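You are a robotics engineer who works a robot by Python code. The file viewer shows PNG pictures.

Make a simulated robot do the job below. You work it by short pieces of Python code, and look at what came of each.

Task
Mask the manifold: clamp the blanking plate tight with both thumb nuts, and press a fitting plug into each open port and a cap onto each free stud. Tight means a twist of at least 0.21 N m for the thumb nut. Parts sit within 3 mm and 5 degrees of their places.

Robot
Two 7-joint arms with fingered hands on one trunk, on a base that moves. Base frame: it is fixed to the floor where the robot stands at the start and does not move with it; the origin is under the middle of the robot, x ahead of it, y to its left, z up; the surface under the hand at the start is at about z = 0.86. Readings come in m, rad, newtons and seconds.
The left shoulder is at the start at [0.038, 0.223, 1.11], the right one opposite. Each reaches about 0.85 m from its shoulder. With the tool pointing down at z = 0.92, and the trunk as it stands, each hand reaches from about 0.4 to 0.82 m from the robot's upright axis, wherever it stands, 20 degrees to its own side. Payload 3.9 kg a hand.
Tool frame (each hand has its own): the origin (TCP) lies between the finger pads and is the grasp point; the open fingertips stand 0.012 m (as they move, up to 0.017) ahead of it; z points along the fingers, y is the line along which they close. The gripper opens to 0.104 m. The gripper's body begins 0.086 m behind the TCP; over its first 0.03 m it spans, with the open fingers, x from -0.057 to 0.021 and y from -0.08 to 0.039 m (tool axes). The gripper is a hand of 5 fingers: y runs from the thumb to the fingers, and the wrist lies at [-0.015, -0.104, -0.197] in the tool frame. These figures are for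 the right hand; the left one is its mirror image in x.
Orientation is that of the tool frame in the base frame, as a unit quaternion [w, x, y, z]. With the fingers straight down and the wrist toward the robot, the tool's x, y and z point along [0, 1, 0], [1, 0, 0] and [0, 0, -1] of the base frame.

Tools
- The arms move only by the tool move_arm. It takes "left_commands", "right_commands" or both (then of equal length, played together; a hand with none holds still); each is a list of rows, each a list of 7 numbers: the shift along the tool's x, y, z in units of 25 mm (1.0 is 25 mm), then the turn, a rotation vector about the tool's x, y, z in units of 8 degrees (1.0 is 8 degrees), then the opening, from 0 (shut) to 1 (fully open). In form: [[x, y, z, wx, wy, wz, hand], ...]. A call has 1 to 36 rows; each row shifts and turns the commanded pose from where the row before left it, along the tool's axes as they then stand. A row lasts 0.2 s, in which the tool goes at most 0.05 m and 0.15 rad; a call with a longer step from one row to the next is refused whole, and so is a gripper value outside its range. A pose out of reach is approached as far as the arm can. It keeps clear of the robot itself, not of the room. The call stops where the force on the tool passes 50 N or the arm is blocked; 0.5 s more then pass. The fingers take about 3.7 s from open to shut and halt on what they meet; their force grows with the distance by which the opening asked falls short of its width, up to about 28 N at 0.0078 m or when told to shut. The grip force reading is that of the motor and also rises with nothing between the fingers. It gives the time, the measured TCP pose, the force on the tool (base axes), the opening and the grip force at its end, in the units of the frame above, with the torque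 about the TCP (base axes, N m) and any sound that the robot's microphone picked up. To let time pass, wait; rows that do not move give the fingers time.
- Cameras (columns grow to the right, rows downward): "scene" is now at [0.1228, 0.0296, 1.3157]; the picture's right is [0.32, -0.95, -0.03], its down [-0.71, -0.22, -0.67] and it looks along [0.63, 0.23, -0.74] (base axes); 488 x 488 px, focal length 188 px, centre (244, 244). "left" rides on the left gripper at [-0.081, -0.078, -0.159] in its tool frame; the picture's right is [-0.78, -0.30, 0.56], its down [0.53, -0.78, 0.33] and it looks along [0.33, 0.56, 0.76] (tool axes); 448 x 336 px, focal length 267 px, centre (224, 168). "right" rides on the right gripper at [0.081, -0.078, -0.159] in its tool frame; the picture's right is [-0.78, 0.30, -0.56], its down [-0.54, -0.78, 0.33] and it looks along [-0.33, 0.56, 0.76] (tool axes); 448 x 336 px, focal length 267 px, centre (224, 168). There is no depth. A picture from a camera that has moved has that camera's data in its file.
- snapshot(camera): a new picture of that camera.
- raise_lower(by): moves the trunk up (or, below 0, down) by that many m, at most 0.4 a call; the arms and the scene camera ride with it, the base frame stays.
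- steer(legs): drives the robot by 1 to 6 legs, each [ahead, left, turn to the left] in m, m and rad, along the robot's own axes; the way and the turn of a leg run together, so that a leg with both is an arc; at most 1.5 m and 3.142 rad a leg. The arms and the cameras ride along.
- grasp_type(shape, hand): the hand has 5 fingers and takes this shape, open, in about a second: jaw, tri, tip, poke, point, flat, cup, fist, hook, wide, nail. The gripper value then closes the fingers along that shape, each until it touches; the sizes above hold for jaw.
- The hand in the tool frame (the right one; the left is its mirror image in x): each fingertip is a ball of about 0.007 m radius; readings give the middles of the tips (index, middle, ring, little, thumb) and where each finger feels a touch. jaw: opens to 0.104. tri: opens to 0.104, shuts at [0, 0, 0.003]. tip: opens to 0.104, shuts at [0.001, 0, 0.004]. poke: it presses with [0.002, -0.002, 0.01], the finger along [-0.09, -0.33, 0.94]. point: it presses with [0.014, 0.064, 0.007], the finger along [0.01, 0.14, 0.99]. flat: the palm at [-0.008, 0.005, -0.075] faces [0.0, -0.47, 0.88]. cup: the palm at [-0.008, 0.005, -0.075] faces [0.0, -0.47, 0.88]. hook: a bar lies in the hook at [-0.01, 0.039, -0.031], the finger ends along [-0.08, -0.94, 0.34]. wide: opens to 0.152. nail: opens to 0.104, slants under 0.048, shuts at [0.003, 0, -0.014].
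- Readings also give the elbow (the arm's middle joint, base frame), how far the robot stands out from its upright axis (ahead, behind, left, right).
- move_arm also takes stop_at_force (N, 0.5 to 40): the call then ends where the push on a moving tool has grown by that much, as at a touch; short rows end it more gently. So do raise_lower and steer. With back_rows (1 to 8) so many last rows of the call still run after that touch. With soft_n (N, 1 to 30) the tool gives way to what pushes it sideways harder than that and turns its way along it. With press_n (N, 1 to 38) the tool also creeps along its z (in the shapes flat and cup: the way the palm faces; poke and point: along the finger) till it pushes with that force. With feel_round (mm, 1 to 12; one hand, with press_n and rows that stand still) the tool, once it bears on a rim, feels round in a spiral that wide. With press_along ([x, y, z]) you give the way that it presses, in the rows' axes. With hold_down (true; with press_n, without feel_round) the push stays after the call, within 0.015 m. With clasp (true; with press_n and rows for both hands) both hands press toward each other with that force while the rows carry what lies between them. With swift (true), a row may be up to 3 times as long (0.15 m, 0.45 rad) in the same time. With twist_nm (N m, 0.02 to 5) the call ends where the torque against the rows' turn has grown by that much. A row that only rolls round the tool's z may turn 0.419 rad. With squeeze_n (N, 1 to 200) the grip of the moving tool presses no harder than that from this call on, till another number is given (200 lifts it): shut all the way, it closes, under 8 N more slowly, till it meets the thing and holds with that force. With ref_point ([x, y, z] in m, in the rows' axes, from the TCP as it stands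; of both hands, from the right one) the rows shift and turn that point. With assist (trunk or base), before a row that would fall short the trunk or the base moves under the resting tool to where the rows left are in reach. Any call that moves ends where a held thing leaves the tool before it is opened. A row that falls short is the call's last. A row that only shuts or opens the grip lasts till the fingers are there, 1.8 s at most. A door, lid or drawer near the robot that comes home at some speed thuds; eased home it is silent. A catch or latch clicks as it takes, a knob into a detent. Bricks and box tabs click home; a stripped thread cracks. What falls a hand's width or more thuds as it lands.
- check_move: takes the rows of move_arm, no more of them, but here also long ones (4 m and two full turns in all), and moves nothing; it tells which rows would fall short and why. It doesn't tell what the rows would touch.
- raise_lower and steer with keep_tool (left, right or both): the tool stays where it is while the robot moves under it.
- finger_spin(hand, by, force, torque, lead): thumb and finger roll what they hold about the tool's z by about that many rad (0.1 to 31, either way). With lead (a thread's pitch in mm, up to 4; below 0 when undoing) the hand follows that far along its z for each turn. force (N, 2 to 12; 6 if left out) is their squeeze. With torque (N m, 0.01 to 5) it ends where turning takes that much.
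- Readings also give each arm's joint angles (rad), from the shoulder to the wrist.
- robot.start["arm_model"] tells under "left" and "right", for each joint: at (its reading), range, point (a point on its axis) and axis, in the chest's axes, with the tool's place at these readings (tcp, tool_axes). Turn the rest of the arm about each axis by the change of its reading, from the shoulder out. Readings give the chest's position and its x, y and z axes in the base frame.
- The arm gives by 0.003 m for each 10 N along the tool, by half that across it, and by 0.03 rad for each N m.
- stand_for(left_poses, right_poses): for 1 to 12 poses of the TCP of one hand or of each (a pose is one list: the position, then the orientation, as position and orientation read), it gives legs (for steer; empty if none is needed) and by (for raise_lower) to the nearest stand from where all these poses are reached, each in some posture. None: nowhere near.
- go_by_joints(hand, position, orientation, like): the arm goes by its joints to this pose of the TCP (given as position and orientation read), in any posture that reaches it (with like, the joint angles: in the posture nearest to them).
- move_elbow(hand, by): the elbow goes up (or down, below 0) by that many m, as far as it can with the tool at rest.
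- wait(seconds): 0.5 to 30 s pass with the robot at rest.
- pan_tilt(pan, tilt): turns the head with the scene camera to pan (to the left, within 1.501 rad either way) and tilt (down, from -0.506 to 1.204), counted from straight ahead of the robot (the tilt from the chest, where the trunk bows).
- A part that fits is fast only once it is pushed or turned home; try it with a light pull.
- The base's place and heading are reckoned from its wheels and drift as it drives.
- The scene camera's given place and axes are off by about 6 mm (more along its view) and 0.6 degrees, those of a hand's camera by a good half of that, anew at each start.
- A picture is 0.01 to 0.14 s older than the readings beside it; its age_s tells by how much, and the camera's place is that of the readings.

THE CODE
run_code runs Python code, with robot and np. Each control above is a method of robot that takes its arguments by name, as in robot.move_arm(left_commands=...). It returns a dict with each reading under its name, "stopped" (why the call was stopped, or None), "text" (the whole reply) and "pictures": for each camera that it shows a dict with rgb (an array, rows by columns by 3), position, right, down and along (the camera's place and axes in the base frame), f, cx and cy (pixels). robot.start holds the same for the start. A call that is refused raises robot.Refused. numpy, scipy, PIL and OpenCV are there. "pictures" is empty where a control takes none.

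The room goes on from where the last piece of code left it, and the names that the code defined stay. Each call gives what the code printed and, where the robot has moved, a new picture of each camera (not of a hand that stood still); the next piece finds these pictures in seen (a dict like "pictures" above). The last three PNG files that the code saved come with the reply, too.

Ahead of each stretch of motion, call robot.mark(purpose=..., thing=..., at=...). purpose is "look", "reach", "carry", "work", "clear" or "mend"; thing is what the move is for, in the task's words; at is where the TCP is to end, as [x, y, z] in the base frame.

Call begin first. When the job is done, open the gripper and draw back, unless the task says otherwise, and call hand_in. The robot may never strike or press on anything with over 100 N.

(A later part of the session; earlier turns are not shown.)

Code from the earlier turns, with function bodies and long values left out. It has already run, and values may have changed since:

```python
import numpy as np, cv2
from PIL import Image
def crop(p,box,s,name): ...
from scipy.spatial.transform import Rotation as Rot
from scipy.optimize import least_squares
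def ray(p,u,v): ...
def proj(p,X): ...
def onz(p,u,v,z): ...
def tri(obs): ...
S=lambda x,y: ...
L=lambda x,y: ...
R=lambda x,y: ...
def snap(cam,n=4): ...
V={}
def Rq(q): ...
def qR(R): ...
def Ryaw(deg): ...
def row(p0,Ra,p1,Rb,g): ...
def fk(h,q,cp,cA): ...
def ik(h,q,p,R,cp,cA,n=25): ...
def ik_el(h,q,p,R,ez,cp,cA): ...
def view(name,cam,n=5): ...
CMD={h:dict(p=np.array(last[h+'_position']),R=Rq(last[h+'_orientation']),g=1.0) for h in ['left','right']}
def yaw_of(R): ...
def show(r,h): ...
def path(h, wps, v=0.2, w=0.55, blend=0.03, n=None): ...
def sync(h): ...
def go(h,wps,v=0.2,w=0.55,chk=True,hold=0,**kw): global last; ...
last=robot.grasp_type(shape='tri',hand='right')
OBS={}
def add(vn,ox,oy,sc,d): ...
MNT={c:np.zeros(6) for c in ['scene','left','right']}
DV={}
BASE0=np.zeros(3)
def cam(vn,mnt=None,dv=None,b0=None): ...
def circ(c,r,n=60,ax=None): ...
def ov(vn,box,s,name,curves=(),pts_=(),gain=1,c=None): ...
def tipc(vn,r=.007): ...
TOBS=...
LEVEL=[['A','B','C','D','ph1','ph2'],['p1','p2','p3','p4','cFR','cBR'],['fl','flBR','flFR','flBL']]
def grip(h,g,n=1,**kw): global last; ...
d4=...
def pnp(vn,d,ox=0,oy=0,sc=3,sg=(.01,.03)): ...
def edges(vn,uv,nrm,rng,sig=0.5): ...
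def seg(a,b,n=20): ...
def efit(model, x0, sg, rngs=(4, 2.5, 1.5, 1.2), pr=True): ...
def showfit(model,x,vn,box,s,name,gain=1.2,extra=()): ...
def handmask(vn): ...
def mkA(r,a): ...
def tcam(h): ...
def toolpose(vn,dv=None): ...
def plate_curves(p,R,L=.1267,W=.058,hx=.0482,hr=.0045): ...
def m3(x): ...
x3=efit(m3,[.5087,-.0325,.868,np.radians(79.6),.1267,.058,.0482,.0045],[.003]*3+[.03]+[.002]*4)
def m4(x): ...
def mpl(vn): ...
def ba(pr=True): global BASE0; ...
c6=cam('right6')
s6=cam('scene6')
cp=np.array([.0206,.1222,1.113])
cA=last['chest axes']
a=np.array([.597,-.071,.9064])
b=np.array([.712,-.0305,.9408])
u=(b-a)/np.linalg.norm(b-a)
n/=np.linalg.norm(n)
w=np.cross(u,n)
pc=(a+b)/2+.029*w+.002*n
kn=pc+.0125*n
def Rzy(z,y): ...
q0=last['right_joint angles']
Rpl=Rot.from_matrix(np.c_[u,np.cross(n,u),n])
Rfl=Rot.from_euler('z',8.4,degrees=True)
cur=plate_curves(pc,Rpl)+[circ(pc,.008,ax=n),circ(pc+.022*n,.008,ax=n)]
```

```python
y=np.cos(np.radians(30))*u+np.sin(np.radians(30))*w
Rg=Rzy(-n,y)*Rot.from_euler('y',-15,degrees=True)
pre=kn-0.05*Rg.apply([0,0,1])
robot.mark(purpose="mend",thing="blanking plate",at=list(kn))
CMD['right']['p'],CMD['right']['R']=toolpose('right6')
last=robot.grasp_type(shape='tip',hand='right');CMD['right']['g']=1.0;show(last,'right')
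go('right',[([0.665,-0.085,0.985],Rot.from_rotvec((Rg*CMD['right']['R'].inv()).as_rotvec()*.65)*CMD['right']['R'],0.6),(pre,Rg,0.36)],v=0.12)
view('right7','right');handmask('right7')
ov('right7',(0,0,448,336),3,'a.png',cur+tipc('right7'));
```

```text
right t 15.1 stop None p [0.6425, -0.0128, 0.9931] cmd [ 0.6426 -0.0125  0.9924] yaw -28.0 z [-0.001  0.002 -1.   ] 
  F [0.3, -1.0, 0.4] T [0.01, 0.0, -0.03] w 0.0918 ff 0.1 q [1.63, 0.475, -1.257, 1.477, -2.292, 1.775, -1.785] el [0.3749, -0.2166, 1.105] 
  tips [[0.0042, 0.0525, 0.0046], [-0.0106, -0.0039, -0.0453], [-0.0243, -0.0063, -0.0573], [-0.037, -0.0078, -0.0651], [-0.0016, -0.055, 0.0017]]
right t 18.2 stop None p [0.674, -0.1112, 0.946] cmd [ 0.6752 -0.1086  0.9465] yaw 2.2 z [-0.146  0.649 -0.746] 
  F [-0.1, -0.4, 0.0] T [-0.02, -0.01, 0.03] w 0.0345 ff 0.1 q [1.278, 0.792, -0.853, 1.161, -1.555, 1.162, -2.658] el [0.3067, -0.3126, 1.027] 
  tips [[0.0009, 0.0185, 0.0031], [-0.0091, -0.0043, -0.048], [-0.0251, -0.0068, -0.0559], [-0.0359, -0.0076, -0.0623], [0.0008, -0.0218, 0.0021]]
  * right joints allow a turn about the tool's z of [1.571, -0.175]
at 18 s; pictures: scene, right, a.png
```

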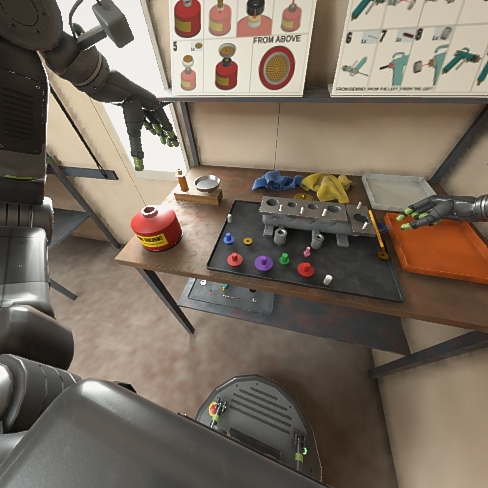

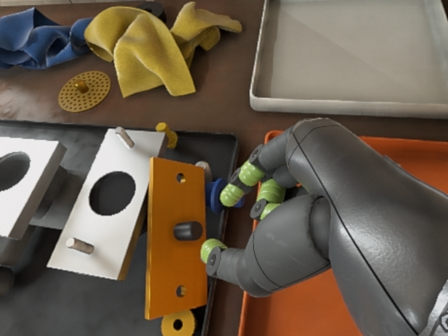

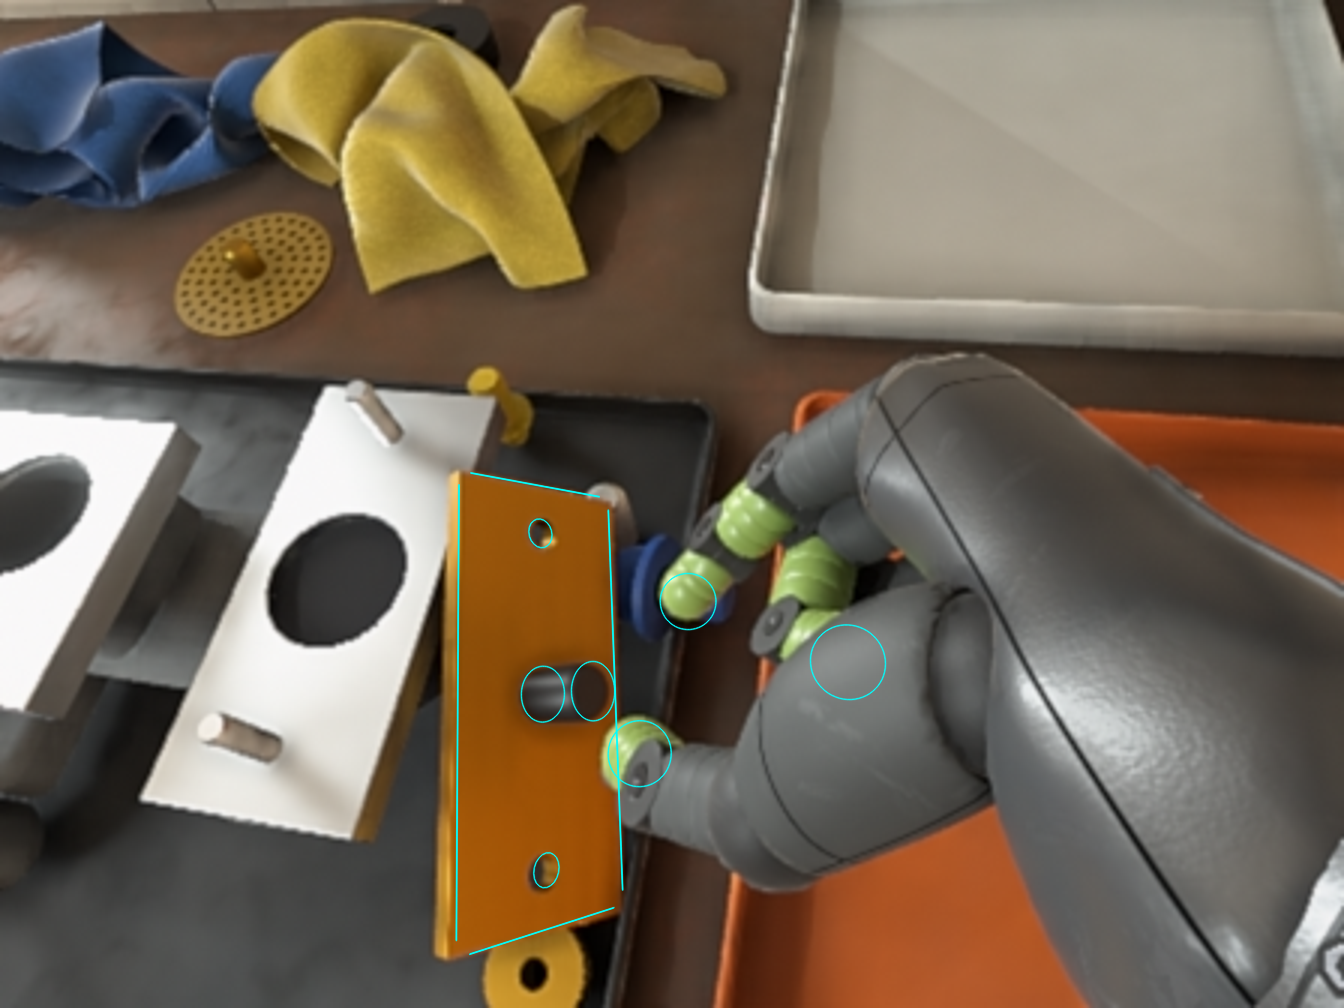

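```python
add('right7',0,0,3,dict(fl=(339,576),cBR=(177,424),cFR=(27,711),flBL=(326,385),flBR=(497,397),flFL=(139,799),flFR=(354,839),nut2=(534,972)))
add('right7',0,0,3,dict(stBt=(357,389),stFt=(211,728)));add('right4',0,0,3,dict(stBt=(1178,258),stFt=(1106,350)));add('right6',0,0,3,dict(stBt=(536,416),stFt=(605,745)))
LM=ba(False)
for k in ['fl','flBL','flBR','flFL','flFR','stBt','stFt','nut2','cFR','p4','ph1','red2']: print(k,LM[k])
print(DV['right7'])
def mw(vn,pc,Rpl): return lambda x:[(vn,cam(vn),X,None) for X in plate_curves(pc+x[:3],Rot.from_rotvec(x[3:])*Rpl,*x3[4:])]
x7=efit(mw('right7',pc,Rpl),np.zeros(6),[.001]*3+[.02]*3)
pc7=pc+x7[:3];Rpl7=Rot.from_rotvec(x7[3:])*Rpl;n7=Rpl7.apply([0,0,1])
showfit(mw('right7',pc,Rpl),x7,'right7',(135,140,265,336),6,'a.png',extra=[circ(pc7,.008,ax=n7),circ(pc7+.022*n7,.008,ax=n7)]);print(pc7,n7,toolpose('right7')[0])
```

```text
rms 0.922849477365356 base [-0.0003  0.0018  0.0004]
scene [ 0.0029  0.0067 -0.0042  0.006  -0.0011  0.0026] [0.0028 0.0031 0.0024 0.0048 0.0041 0.0033]
left [ 0.0015 -0.0003  0.0012  0.0024  0.0017 -0.0005] [0.0023 0.0021 0.002  0.0043 0.0044 0.0035]
right [-0.0029 -0.0006  0.0042  0.0033 -0.      0.0047] [0.0007 0.0008 0.0016 0.0027 0.0026 0.0029]
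fl [ 0.6753 -0.0077  0.9326]
flBL [0.7349 0.0316 0.9321]
flBR [ 0.7433 -0.028   0.9332]
flFL [0.6067 0.013  0.9325]
flFR [ 0.6156 -0.0465  0.9323]
stBt [ 0.7228 -0.      0.9554]
stFt [ 0.6277 -0.0141  0.9559]
nut2 [ 0.5979 -0.0854  0.8796]
cFR [0.6174 0.0359 0.9563]
p4 [0.6628 0.0756 0.957 ]
ph1 [0.5178 0.0142 0.8685]
red2 [0.4717 0.1137 0.9007]
[-0.0001  0.0003  0.0008 -0.0005  0.0002  0.0008]
fit [-0.0002 -0.0003 -0.0005 -0.0315  0.0242 -0.0141] n 120 med 0.3 sd [0.0001 0.0001 0.0002 0.0037 0.0062 0.0025]
[ 0.6662 -0.0665  0.9015] [ 0.1243 -0.8043  0.5811] [ 0.6744 -0.1104  0.9469]
at 18 s; pictures: a.png
```

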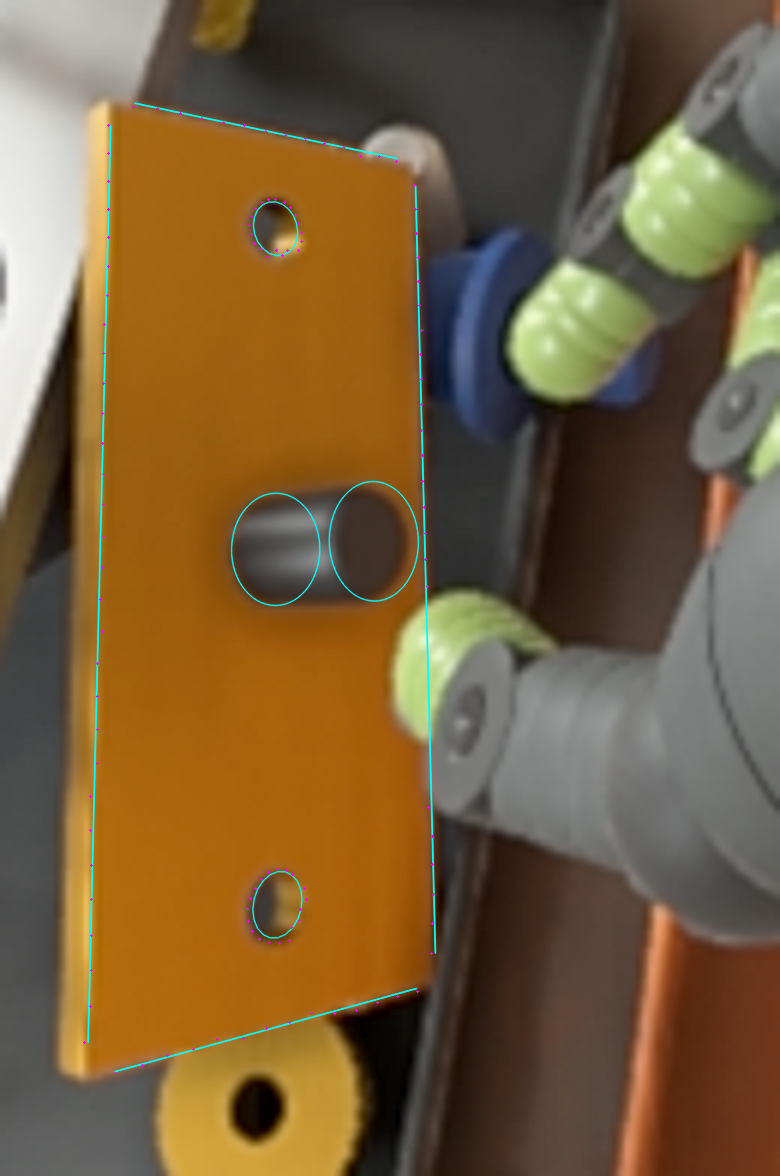

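```python
kn=pc7+.0132*n7;tg=kn-Rg.apply([.001,-.001,.003])
robot.mark(purpose="mend",thing="blanking plate",at=list(tg))
CMD['right']['p']=CMD['right']['p']+0.5*(toolpose('right7')[0]-CMD['right']['p'])
go('right',[(tg,Rg,0.36)],v=0.06)
view('right8','right');handmask('right8')
x8=efit(mw('right8',pc7,Rpl7),np.zeros(6),[.002]*3+[.02]*3)
pc8=pc7+x8[:3];Rpl8=Rot.from_rotvec(x8[3:])*Rpl7;n8=Rpl8.apply([0,0,1]);tp,tR=toolpose('right8')
print('knob in tool',tR.inv().apply(pc8+.0132*n8-tp))
showfit(mw('right8',pc7,Rpl7),x8,'right8',(135,110,305,336),5,'a.png',extra=[circ(pc8,.008,ax=n8),circ(pc8+.021*n8,.008,ax=n8)]+tipc('right8'));
```

```text
right t 19.8 stop None p [0.668, -0.082, 0.9098] cmd [ 0.6692 -0.0797  0.9106] yaw 2.0 z [-0.142  0.646 -0.75 ] 
  F [0.1, -0.3, -0.4] T [0.0, 0.01, -0.02] w 0.0378 ff 0.1 q [1.204, 0.777, -0.88, 1.234, -1.6, 1.072, -2.599] el [0.303, -0.3069, 1.0121] 
  tips [[0.0002, 0.0261, 0.004], [-0.0097, -0.0037, -0.0478], [-0.0256, -0.0068, -0.0552], [-0.036, -0.0087, -0.0618], [0.0004, -0.0273, 0.0025]]
  * right joints allow a turn about the tool's z of [1.571, -0.175]
fit [-0.001  -0.0002  0.0013 -0.0031  0.0099  0.0012] n 109 med 0.27 sd [0.0001 0.0001 0.0002 0.0028 0.0046 0.0018]
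knob in tool [ 0.002  -0.0007  0.0022]
at 20 s; pictures: scene, right, a.png
```

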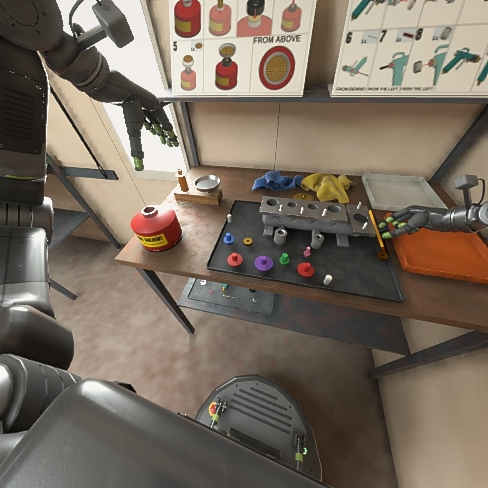

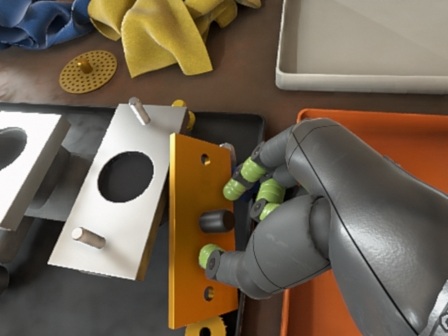

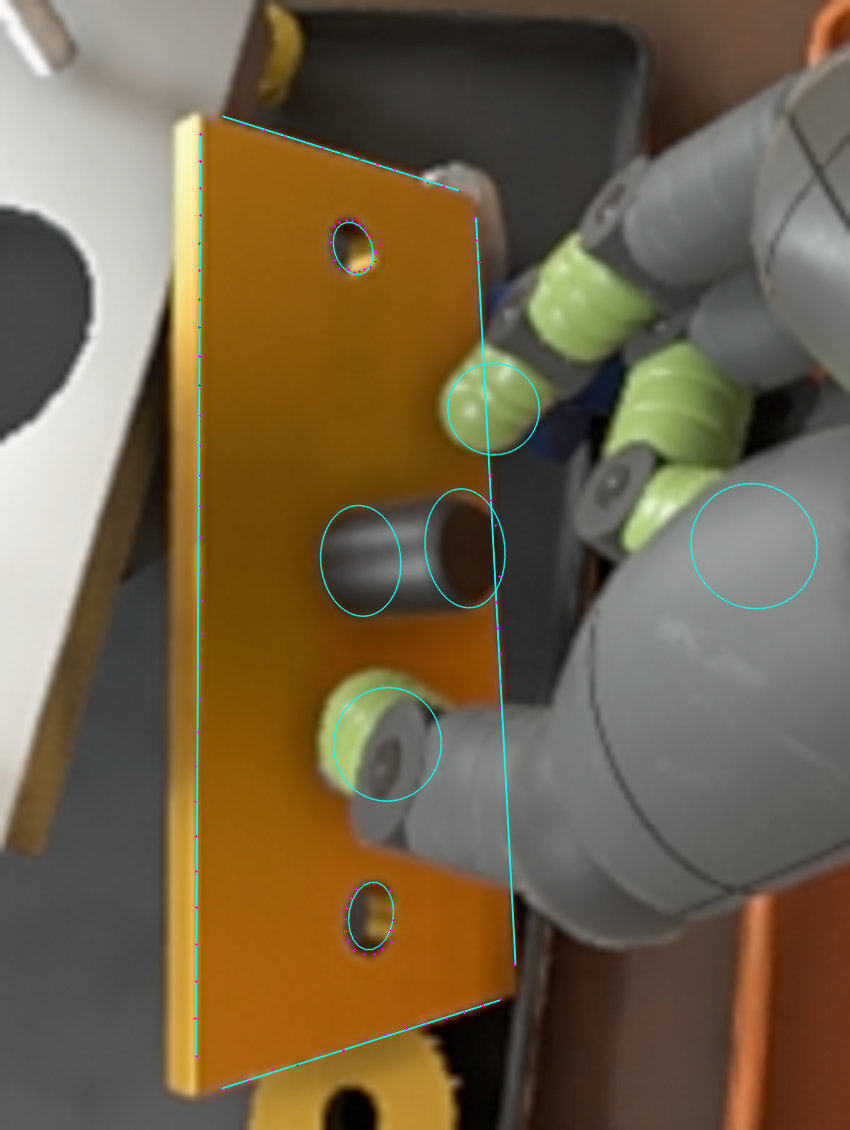

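```python
def rel(h,d,g=None,tool=False,**kw):
    d=CMD[h]['R'].apply(d) if tool else np.array(d)
    return go(h,[(CMD[h]['p']+d,None,g)],**kw)
rel('right',[.0014,0,0],tool=True,v=0.03)
grip('right',0.0,n=2,squeeze_n=7.5)
view('right9','right');handmask('right9')
x9=efit(mw('right9',pc8,Rpl8),np.zeros(6),[.002]*3+[.03]*3)
pc9=pc8+x9[:3];Rpl9=Rot.from_rotvec(x9[3:])*Rpl8;n9=Rpl9.apply([0,0,1]);tp,tR=toolpose('right9')
print('knob in tool',tR.inv().apply(pc9+.0132*n9-tp))
showfit(mw('right9',pc8,Rpl8),x9,'right9',(135,110,305,336),5,'a.png',extra=[circ(pc9,.008,ax=n9),circ(pc9+.021*n9,.008,ax=n9)]+tipc('right9'));
```

```text
right t 20.6 stop None p [0.6688, -0.0796, 0.911] cmd [ 0.6693 -0.0787  0.9115] yaw 2.0 z [-0.142  0.646 -0.75 ] 
  F [0.4, 0.0, -0.1] T [-0.02, 0.04, -0.01] w 0.0378 ff 0.2 q [1.204, 0.775, -0.881, 1.236, -1.602, 1.073, -2.595] el [0.3025, -0.3085, 1.0131] 
  tips [[0.0002, 0.0261, 0.004], [-0.0097, -0.0037, -0.0478], [-0.0256, -0.0068, -0.0552], [-0.036, -0.0087, -0.0618], [0.0004, -0.0273, 0.0025]]
  * right joints allow a turn about the tool's z of [1.571, -0.175]
right t 22.7 stop None p [0.6688, -0.0799, 0.911] cmd [ 0.6693 -0.0787  0.9115] yaw 2.0 z [-0.142  0.646 -0.75 ] 
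  F [0.5, -0.7, -0.2] T [-0.03, -0.02, 0.04] w 0.0097 ff 4.2 q [1.204, 0.777, -0.881, 1.236, -1.602, 1.073, -2.595] el [0.3025, -0.3085, 1.0131] 
  tips [[0.0003, 0.0109, 0.0033], [-0.0085, -0.003, -0.0536], [-0.0261, -0.0065, -0.0612], [-0.0357, -0.0076, -0.0667], [0.0, -0.0149, 0.0037]]
  * left_mean force [-0.17, 0.04, 0.02]
  * right_mean force [-0.02, -0.02, 0.05]
  * right_touch [[0.0007, 0.0057, 0.0038], None, None, None, [0.0009, -0.01, 0.003]]
  * right joints allow a turn about the tool's z of [1.571, -0.175]
fit [ 0.0014  0.0013 -0.0004 -0.009   0.0035 -0.0039] n 107 med 0.29 sd [0.0001 0.0001 0.0002 0.0033 0.0045 0.0017]
knob in tool [0.0014 0.0003 0.0024]
at 23 s; pictures: scene, right, a.png
```

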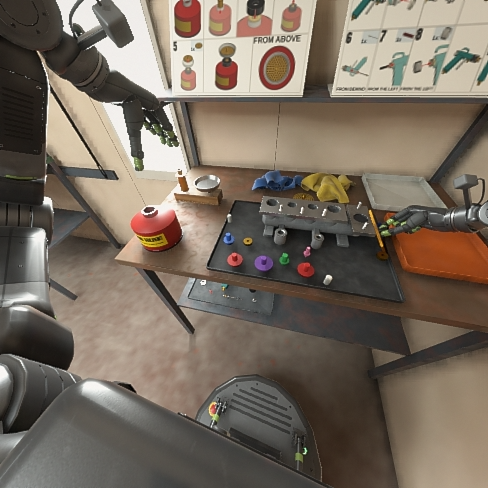

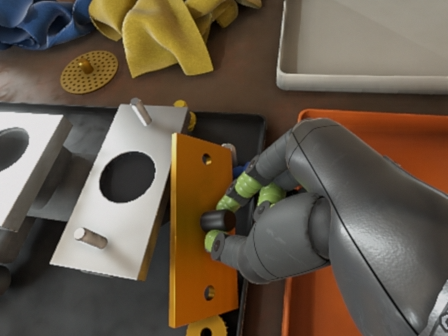

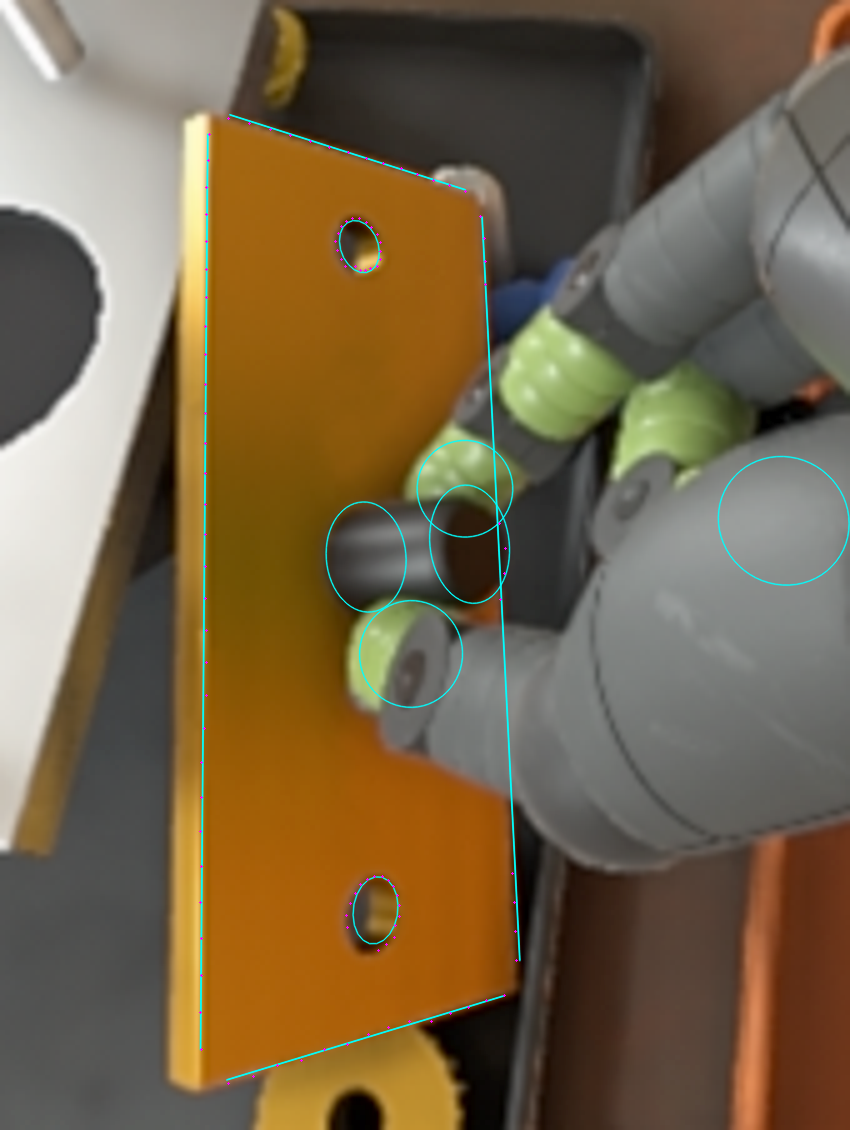

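```python
grip('right',0.0,n=2,squeeze_n=13)
```

```text
right t 23.5 stop None p [0.6689, -0.0798, 0.9107] cmd [ 0.6693 -0.0787  0.9115] yaw 2.0 z [-0.142  0.646 -0.75 ] 
  F [0.7, -0.8, -0.4] T [0.03, 0.0, 0.01] w 0.0095 ff 9.8 q [1.204, 0.777, -0.881, 1.237, -1.602, 1.072, -2.595] el [0.3025, -0.3085, 1.0131] 
  tips [[0.0011, 0.0095, 0.0042], [-0.0082, -0.0022, -0.0576], [-0.0252, -0.0057, -0.065], [-0.0368, -0.0052, -0.0706], [0.0, -0.0149, 0.0037]]
  * left_mean force [0.28, 0.06, -0.19]
  * right_mean force [0.14, -0.19, -0.09]
  * right_touch [[0.0017, 0.0057, 0.0038], None, None, None, [0.0008, -0.0093, 0.0033]]
  * right joints allow a turn about the tool's z of [1.571, -0.175]
at 24 s; pictures: scene
```

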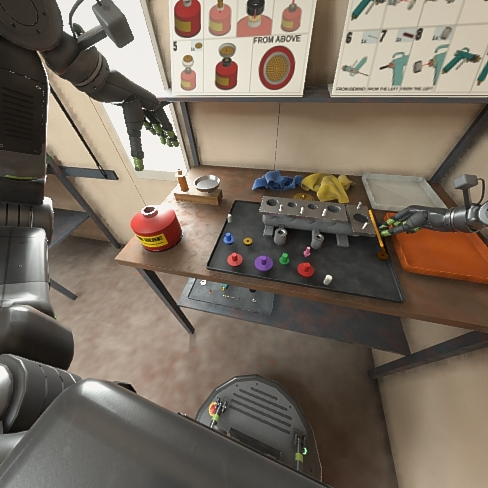

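```python
robot.mark(purpose="mend",thing="blanking plate",at=[0.669,-0.083,0.95])
rel('right',[0,-.004,.04],v=0.05)
view('right10','right');handmask('right10')
pt=tR.inv().apply(pc9-tp);Rt=tR.inv()*Rpl9
def mt(vn,pc,Rpl): return lambda x:[(vn,tcam('right'),X,None) for X in plate_curves(pc+x[:3],Rot.from_rotvec(x[3:])*Rpl,*x3[4:])]
x=efit(mt('right10',pt,Rt),np.zeros(6),[.002]*3+[.05]*3)
showfit(mt('right10',pt,Rt),x,'right10',(100,110,305,336),5,'a.png');
```

```text
right t 24.9 stop stopped in row 5 (right hand): the held thing left the tool; the commanded pose is now the measured one p [0.6683, -0.0837, 0.9482] cmd [ 0.6693 -0.0827  0.9515] yaw 2.0 z [-0.143  0.647 -0.749] 
  F [0.9, -0.9, 0.6] T [0.04, 0.0, 0.01] w 0.0001 ff 4.7 q [1.271, 0.784, -0.873, 1.239, -1.593, 1.138, -2.567] el [0.308, -0.3085, 1.0256] 
  tips [[0.0008, 0.0057, 0.0039], [-0.0076, -0.0044, -0.0474], [-0.025, -0.0074, -0.0564], [-0.0359, -0.0089, -0.0619], [-0.0005, -0.0086, 0.0033]]
  * right joints allow a turn about the tool's z of [1.571, -0.175]
  * stopped in row 5 (right hand) the held thing left the tool; the commanded pose is now the measured one
fit [-0.0009  0.0022  0.0007  0.0101 -0.0103  0.0101] n 32 med 0.6 sd [0.0003 0.0002 0.0004 0.0171 0.0073 0.0082]
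at 25 s; pictures: scene, right, a.png
```

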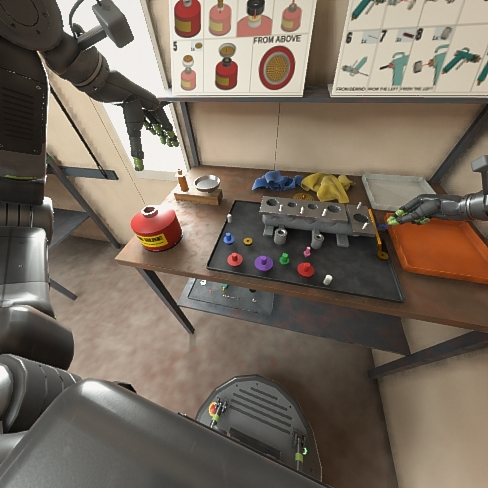

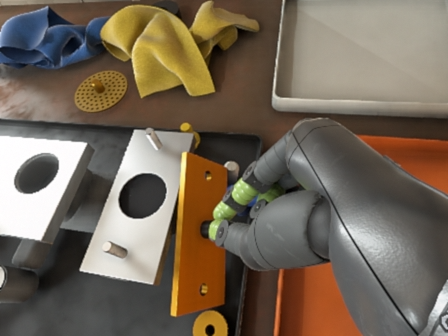

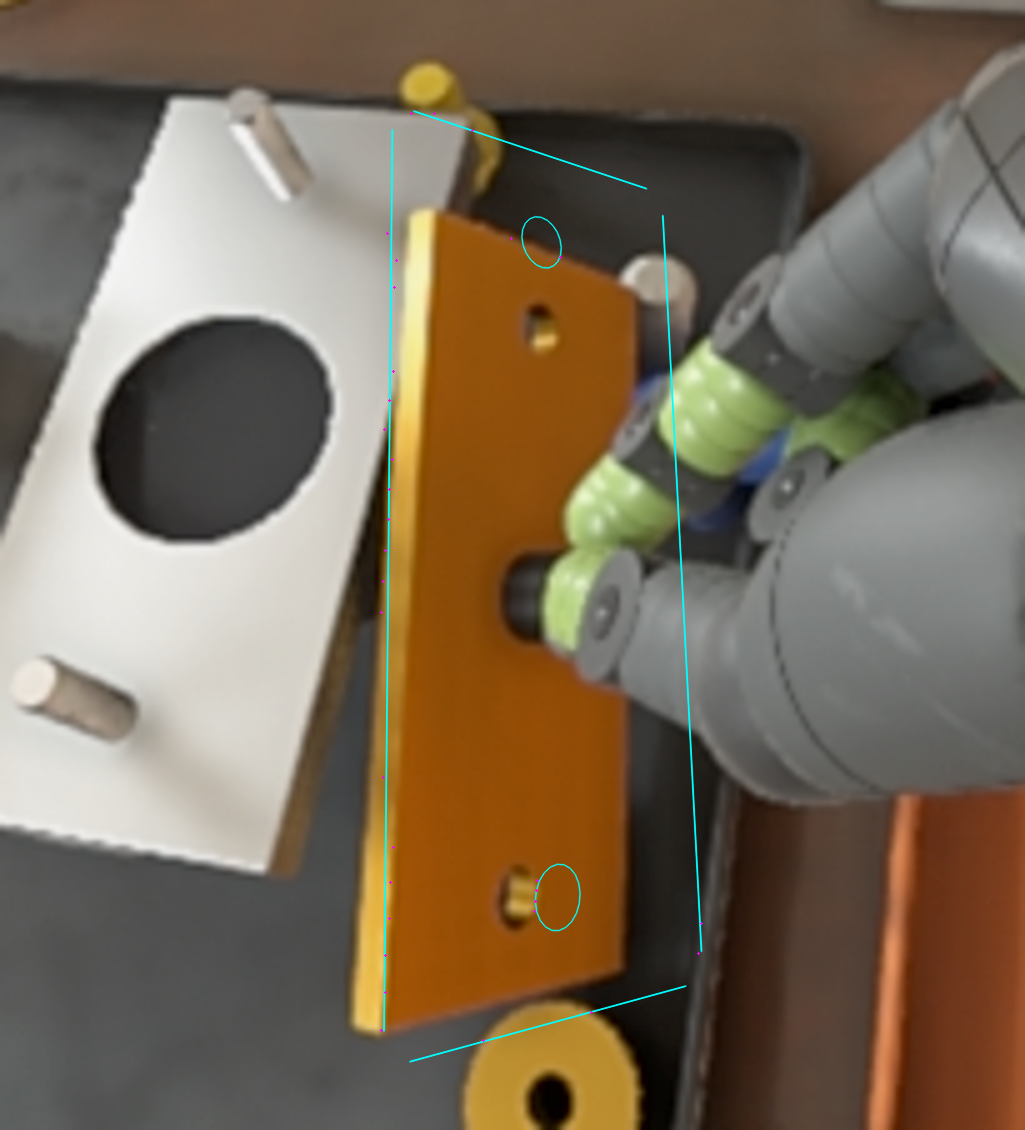

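```python
robot.mark(purpose="mend",thing="blanking plate",at=[0.668,-0.075,0.908])
last=robot.grasp_type(shape='tri',hand='right');CMD['right']['g']=1.0;show(last,'right')
view('right11','right');handmask('right11');view('scene11','scene')
c=cam('right10')
X=np.array([[.0634,.02925,0],[.0634,-.02925,0],[-.0634,-.02925,0],[-.0634,.02925,0],[.048,0,0],[-.048,0,0]])
uv=np.array([[435,208],[638,295],[624,970],[383,1034],[541,329],[518,898]])/5+[100,110]
s_=least_squares(lambda x:(proj(c,pc9+x[:3]+(Rot.from_rotvec(x[3:])*Rpl9).apply(X))-uv).ravel(),np.zeros(6));print(s_.x,s_.fun.round(1))
pcA=pc9+s_.x[:3];RA=Rot.from_rotvec(s_.x[3:])*Rpl9
x3[7]=.0047
x=efit(mw('right11',pcA,RA),np.zeros(6),[.002]*3+[.03]*3)
showfit(mw('right11',pcA,RA),x,'right11',(100,110,305,336),5,'a.png')
pcA=pcA+x[:3];RA=Rot.from_rotvec(x[3:])*RA;print(pcA,RA.as_matrix().T,pcA+RA.apply(X))
ov('scene11',(335,185,455,275),10,'b.png',gain=1.3);
```

```text
right t 26.0 stop None p [0.6685, -0.0835, 0.9479] cmd [ 0.6683 -0.0837  0.9482] yaw 2.2 z [-0.144  0.647 -0.749] 
  F [1.3, 0.0, -0.4] T [0.01, 0.02, 0.0] w 0.0933 ff 0.0 q [1.271, 0.784, -0.873, 1.237, -1.593, 1.138, -2.569] el [0.308, -0.3085, 1.0256] 
  tips [[0.0078, 0.053, 0.0053], [-0.0084, 0.0499, 0.0041], [-0.025, -0.0074, -0.0564], [-0.0367, -0.009, -0.0633], [-0.0006, -0.0548, 0.0038]]
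[ 0.0026  0.0051 -0.0016  0.1288  0.0614 -0.0314] [ 0.1  0.1 -0.3 -0.9 -0.1  0.6 -0.2 -0.1  0.2  0.7  0.3 -0.4]
fit [ 0.0022  0.0017 -0.0036 -0.0136 -0.015  -0.0069] n 98 med 0.16 sd [0.0002 0.0001 0.0004 0.0034 0.0069 0.0022]
[ 0.6714 -0.0585  0.8973] [[ 0.9432  0.2546  0.2135]
 [-0.3085  0.433   0.847 ]
 [ 0.1232 -0.8647  0.4869]] [[ 0.7222 -0.0297  0.9356]
 [ 0.7402 -0.0551  0.886 ]
 [ 0.6206 -0.0873  0.8589]
 [ 0.6026 -0.062   0.9085]
 [ 0.7167 -0.0463  0.9075]
 [ 0.6261 -0.0708  0.887 ]]
at 26 s; pictures: scene, right, a.png, b.png
```

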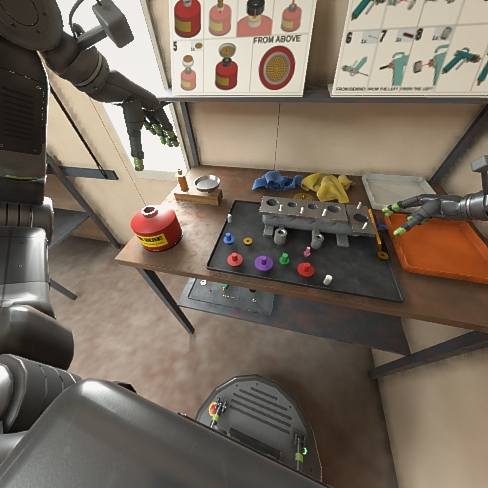

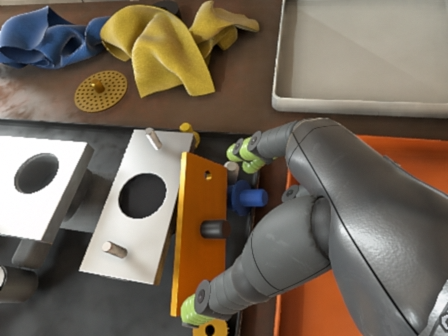

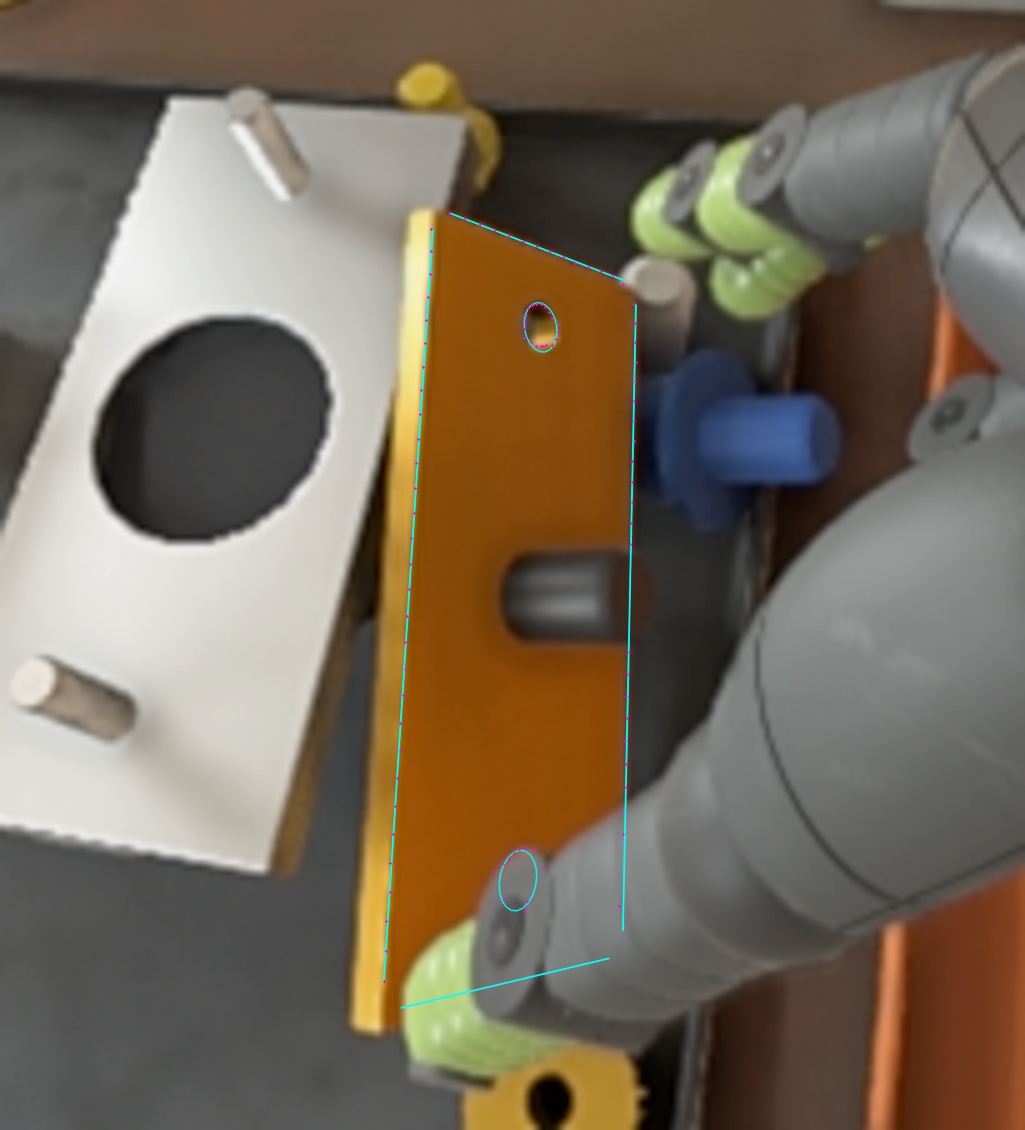

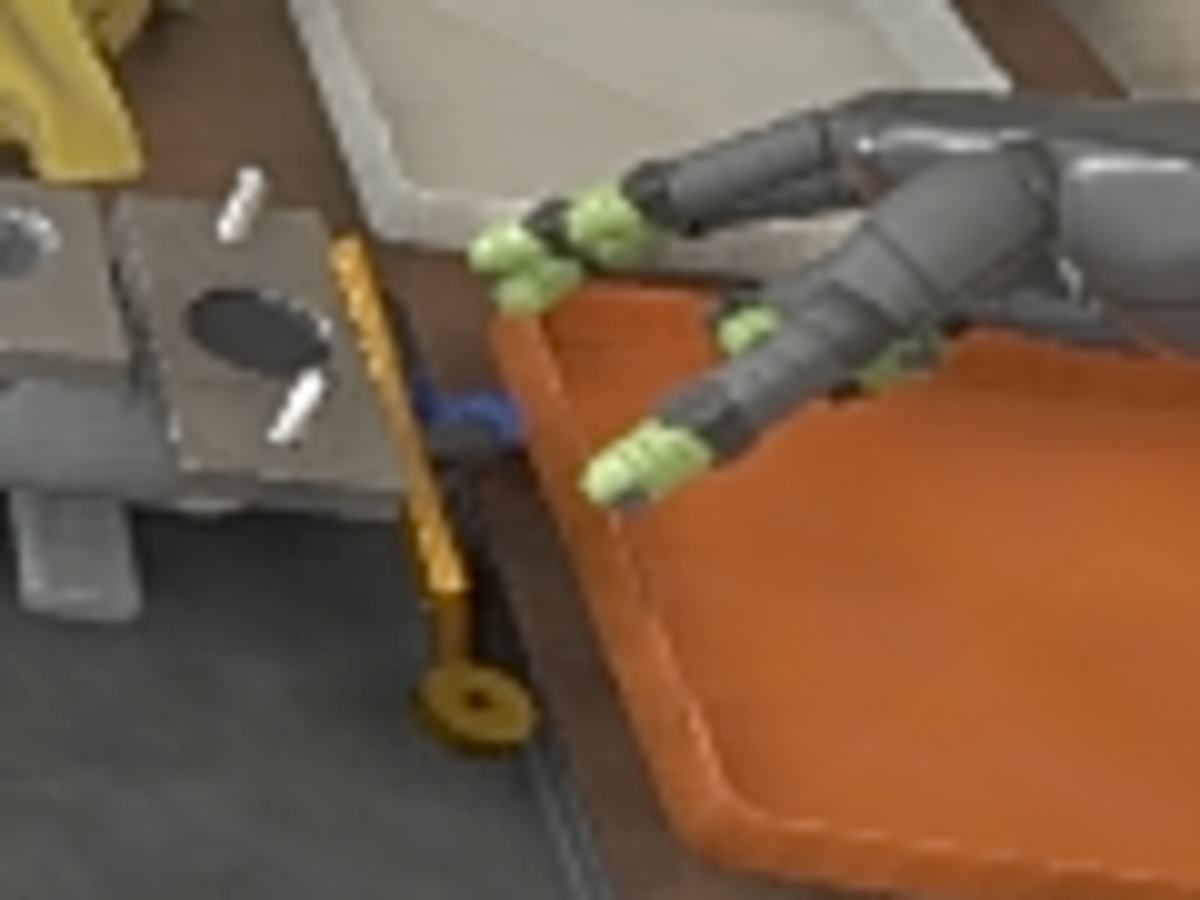

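```python
pcA=pc9+s_.x[:3];RA=Rot.from_rotvec(s_.x[3:])*Rpl9
add('right10',100,110,5,dict(fl=(214,429),flBL=(171,98),flBR=(466,118),flFR=(266,873),nut2=(551,1101),stBt=(245,100),stFt=(36,683)))
add('right11',100,110,5,dict(fl=(211,429),flBL=(169,98),flBR=(464,118),flFR=(264,873),nut2=(551,1101),stBt=(243,100),stFt=(35,683)))
def loc(vn):
    DV[vn]=pnp(vn,{k:uv for (v,k),uv in OBS.items() if v==vn and k in LM},sc=1,sg=(.0007,.0015))
loc('right10');loc('right11')
x=efit(mw('right10',pcA,RA),np.zeros(6),[.002]*3+[.03]*3,rngs=(1.5,1.2,1))
pcA=pcA+x[:3];RA=Rot.from_rotvec(x[3:])*RA;print(pcA,RA.as_matrix().T,pcA+RA.apply(X))
u,w,n=RA.apply(np.eye(3)*[1,-1,1])
y=np.cos(np.radians(30))*u+np.sin(np.radians(30))*w
Rg=Rzy(-n,y)*Rot.from_euler('y',-20,degrees=True);print(Rg.as_matrix().T)
kn=pcA+.012*n;tg=kn-Rg.apply([.0,.001,.0035]);print(kn,tg)
robot.mark(purpose="mend",thing="blanking plate",at=list(tg))
go('right',[(tg+[0,-.008,.030],Rg,0.3)],v=0.05,hold=3)
```

```text
[ 0.      0.0003  0.0005  0.0006  0.0006 -0.    ] {'fl': [-0.1, -1.0], 'flBL': [0.4, 0.1], 'flBR': [0.8, -0.4], 'flFR': [0.4, 0.2], 'nut2': [-0.1, -0.8], 'stBt': [-0.2, 1.2], 'stFt': [-0.9, 0.5]}
[0.0002 0.0002 0.0005 0.0006 0.0009 0.0006] {'fl': [0.2, -1.0], 'flBL': [0.4, 0.1], 'flBR': [0.9, -0.4], 'flFR': [0.5, 0.2], 'nut2': [-0.3, -0.8], 'stBt': [-0.2, 1.2], 'stFt': [-1.1, 0.6]}
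fit [ 0.0001 -0.0001  0.0005  0.0042 -0.007  -0.002 ] n 106 med 0.13 sd [0.0001 0.0001 0.0002 0.0024 0.0044 0.0017]
[ 0.6693 -0.0604  0.9013] [[ 0.9436  0.2554  0.2105]
 [-0.3039  0.4163  0.8569]
 [ 0.1312 -0.8726  0.4705]] [[ 0.7202 -0.032   0.9398]
 [ 0.738  -0.0564  0.8896]
 [ 0.6184 -0.0887  0.8629]
 [ 0.6006 -0.0644  0.9131]
 [ 0.7146 -0.0481  0.9114]
 [ 0.624  -0.0726  0.8912]]
[[ 0.1512  0.7573  0.6354]
 [ 0.9691  0.013  -0.2461]
 [-0.1947  0.653  -0.7319]]
[ 0.6709 -0.0708  0.907 ] [ 0.6706 -0.0731  0.9098]
right t 29.3 stop None p [0.6704, -0.0814, 0.9393] cmd [ 0.6706 -0.0811  0.9398] yaw 1.1 z [-0.2    0.654 -0.73 ] 
  F [-0.6, 0.6, -0.1] T [0.01, 0.02, 0.0] w 0.0317 ff 0.0 q [1.299, 0.744, -0.894, 1.164, -1.585, 1.201, -2.538] el [0.3178, -0.2973, 1.0295] 
  tips [[0.0085, 0.0228, 0.0033], [-0.0089, 0.023, 0.0036], [-0.0249, -0.0075, -0.0552], [-0.0375, -0.0083, -0.0628], [0.0003, -0.0231, 0.0031]]
  * left_mean force [0.03, 0.33, -0.17]
  * right_mean force [0.13, -0.36, 0.19]
  * right joints allow a turn about the tool's z of [1.396, -0.349]
at 29 s; pictures: scene, right
```

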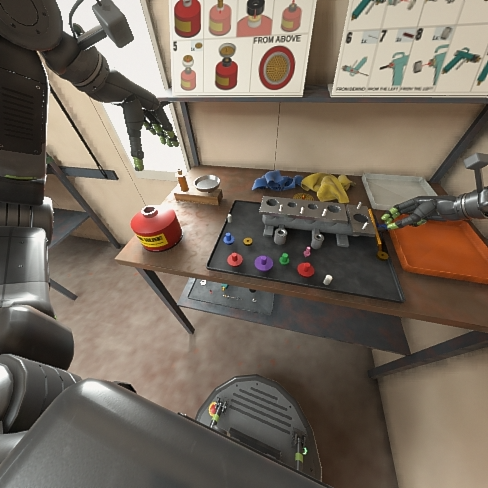

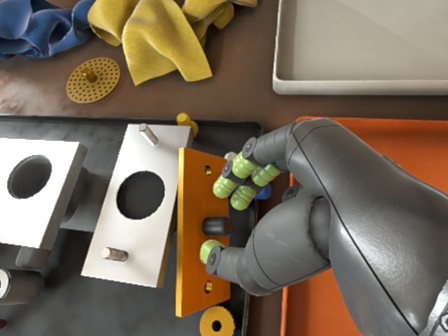

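```python
tg=tg+.0008*n
go('right',[(tg,Rg,0.3)],v=0.05)
view('right12','right');handmask('right12')
def plate_in_tool(vn,pt,Rt,rngs=(4,2.5,1.5,1.2),name='a.png'):
    x=efit(mt(vn,pt,Rt),np.zeros(6),[.002]*3+[.05]*3,rngs=rngs)
    p2=pt+x[:3];R2=Rot.from_rotvec(x[3:])*Rt;nn=R2.apply([0,0,1])
    showfit(mt(vn,pt,Rt),x,vn,(100,90,305,336),4,name,extra=[circ(p2,.008,ax=nn),circ(p2+.02*nn,.008,ax=nn)])
    print('knob in tool',p2+nn*(.0035-p2[2])/nn[2],'h',(.0035-p2[2])/nn[2],'n',nn);return p2,R2
tp,tR=toolpose('right12');pt,Rt=plate_in_tool('right12',tR.inv().apply(pcA-tp),tR.inv()*RA)
```

```text
right t 30.7 stop None p [0.67, -0.074, 0.9108] cmd [ 0.6707 -0.0738  0.9102] yaw 1.0 z [-0.198  0.653 -0.731] 
  F [-0.2, -1.2, 0.4] T [0.01, 0.03, -0.02] w 0.0313 ff 0.1 q [1.25, 0.731, -0.904, 1.162, -1.597, 1.145, -2.552] el [0.3174, -0.2941, 1.0189] 
  tips [[0.0085, 0.0228, 0.0033], [-0.0089, 0.023, 0.0036], [-0.0249, -0.0075, -0.0552], [-0.0375, -0.0083, -0.0628], [0.0003, -0.0231, 0.0031]]
  * right_touch [[0.013, 0.0237, 0.0118], None, None, None, None]
  * right joints allow a turn about the tool's z of [1.396, -0.175]
fit [ 0.0017 -0.0013 -0.0013  0.0654  0.057  -0.0239] n 109 med 0.18 sd [0.0001 0.0001 0.0002 0.0039 0.0025 0.0024]
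knob in tool [-0.0005  0.0005  0.0035] h 0.012998800360658475 n [-0.394   0.0667 -0.9167]
at 31 s; pictures: scene, right, a.png
```

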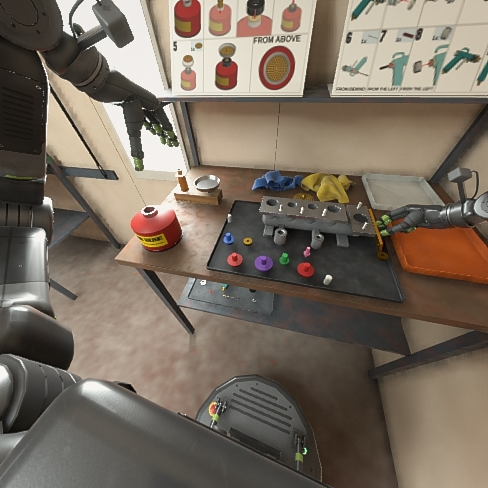

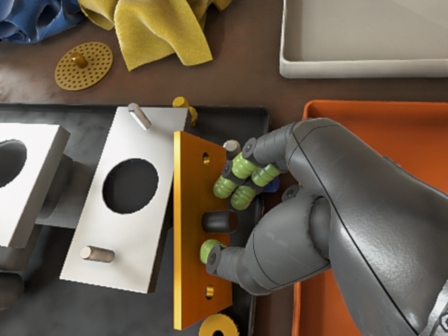

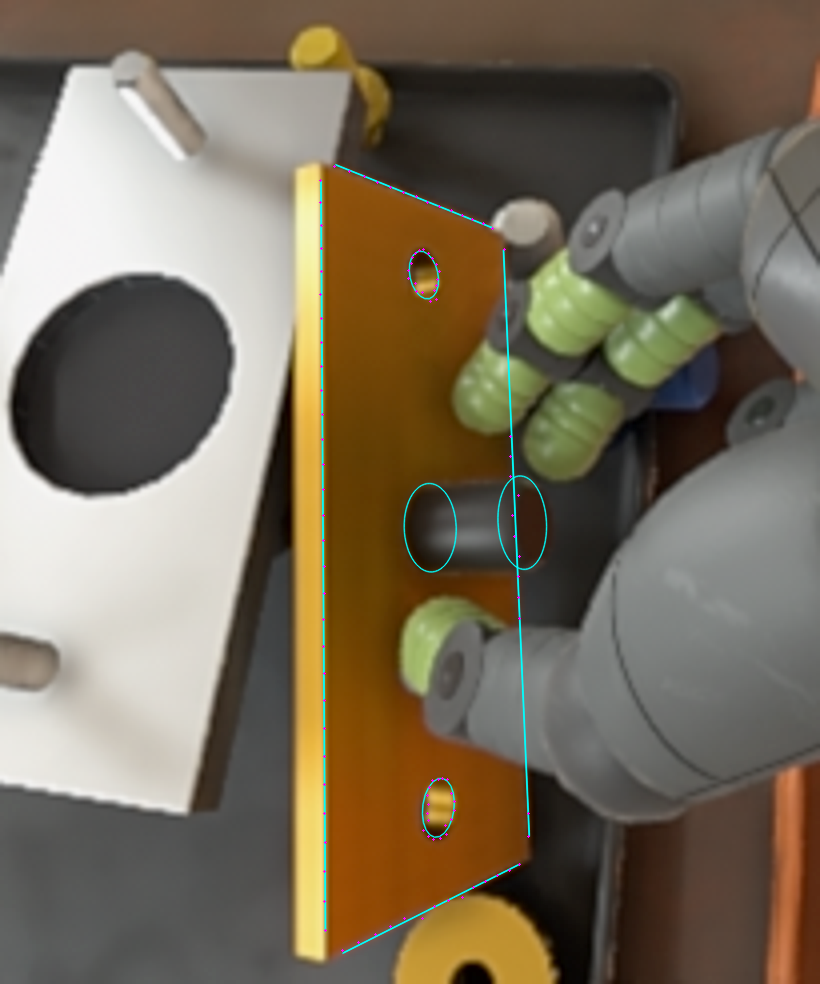

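```python
grip('right',0.0,n=3,squeeze_n=7)
view('right13','right');handmask('right13')
pt,Rt=plate_in_tool('right13',pt,Rt)
```

```text
right t 33.1 stop None p [0.6702, -0.0739, 0.9107] cmd [ 0.6707 -0.0738  0.9102] yaw 0.9 z [-0.199  0.654 -0.73 ] 
  F [0.0, -1.2, -0.1] T [-0.03, 0.02, -0.05] w 0.006 ff 6.1 q [1.25, 0.731, -0.904, 1.162, -1.597, 1.145, -2.55] el [0.3148, -0.2947, 1.0197] 
  tips [[0.0105, 0.0071, 0.0048], [-0.0088, 0.0066, 0.0042], [-0.0247, -0.0066, -0.0632], [-0.0358, -0.008, -0.0679], [0.0, -0.0172, 0.0035]]
  * left_mean force [-0.03, -0.04, 0.13]
  * right_mean force [0.0, -0.47, 0.18]
  * right_touch [[0.0083, 0.0051, 0.0072], [-0.0051, 0.0026, 0.0017], None, None, [-0.0001, -0.012, 0.0043]]
  * right joints allow a turn about the tool's z of [1.396, -0.175]
fit [ 0.0004 -0.0016  0.0025 -0.0051  0.0202  0.0404] n 105 med 0.18 sd [0.0001 0.0001 0.0002 0.0045 0.0022 0.0023]
knob in tool [-0.0016 -0.0012  0.0035] h 0.015838757221476693 n [-0.4148  0.0457 -0.9088]
at 33 s; pictures: scene, right, a.png
```

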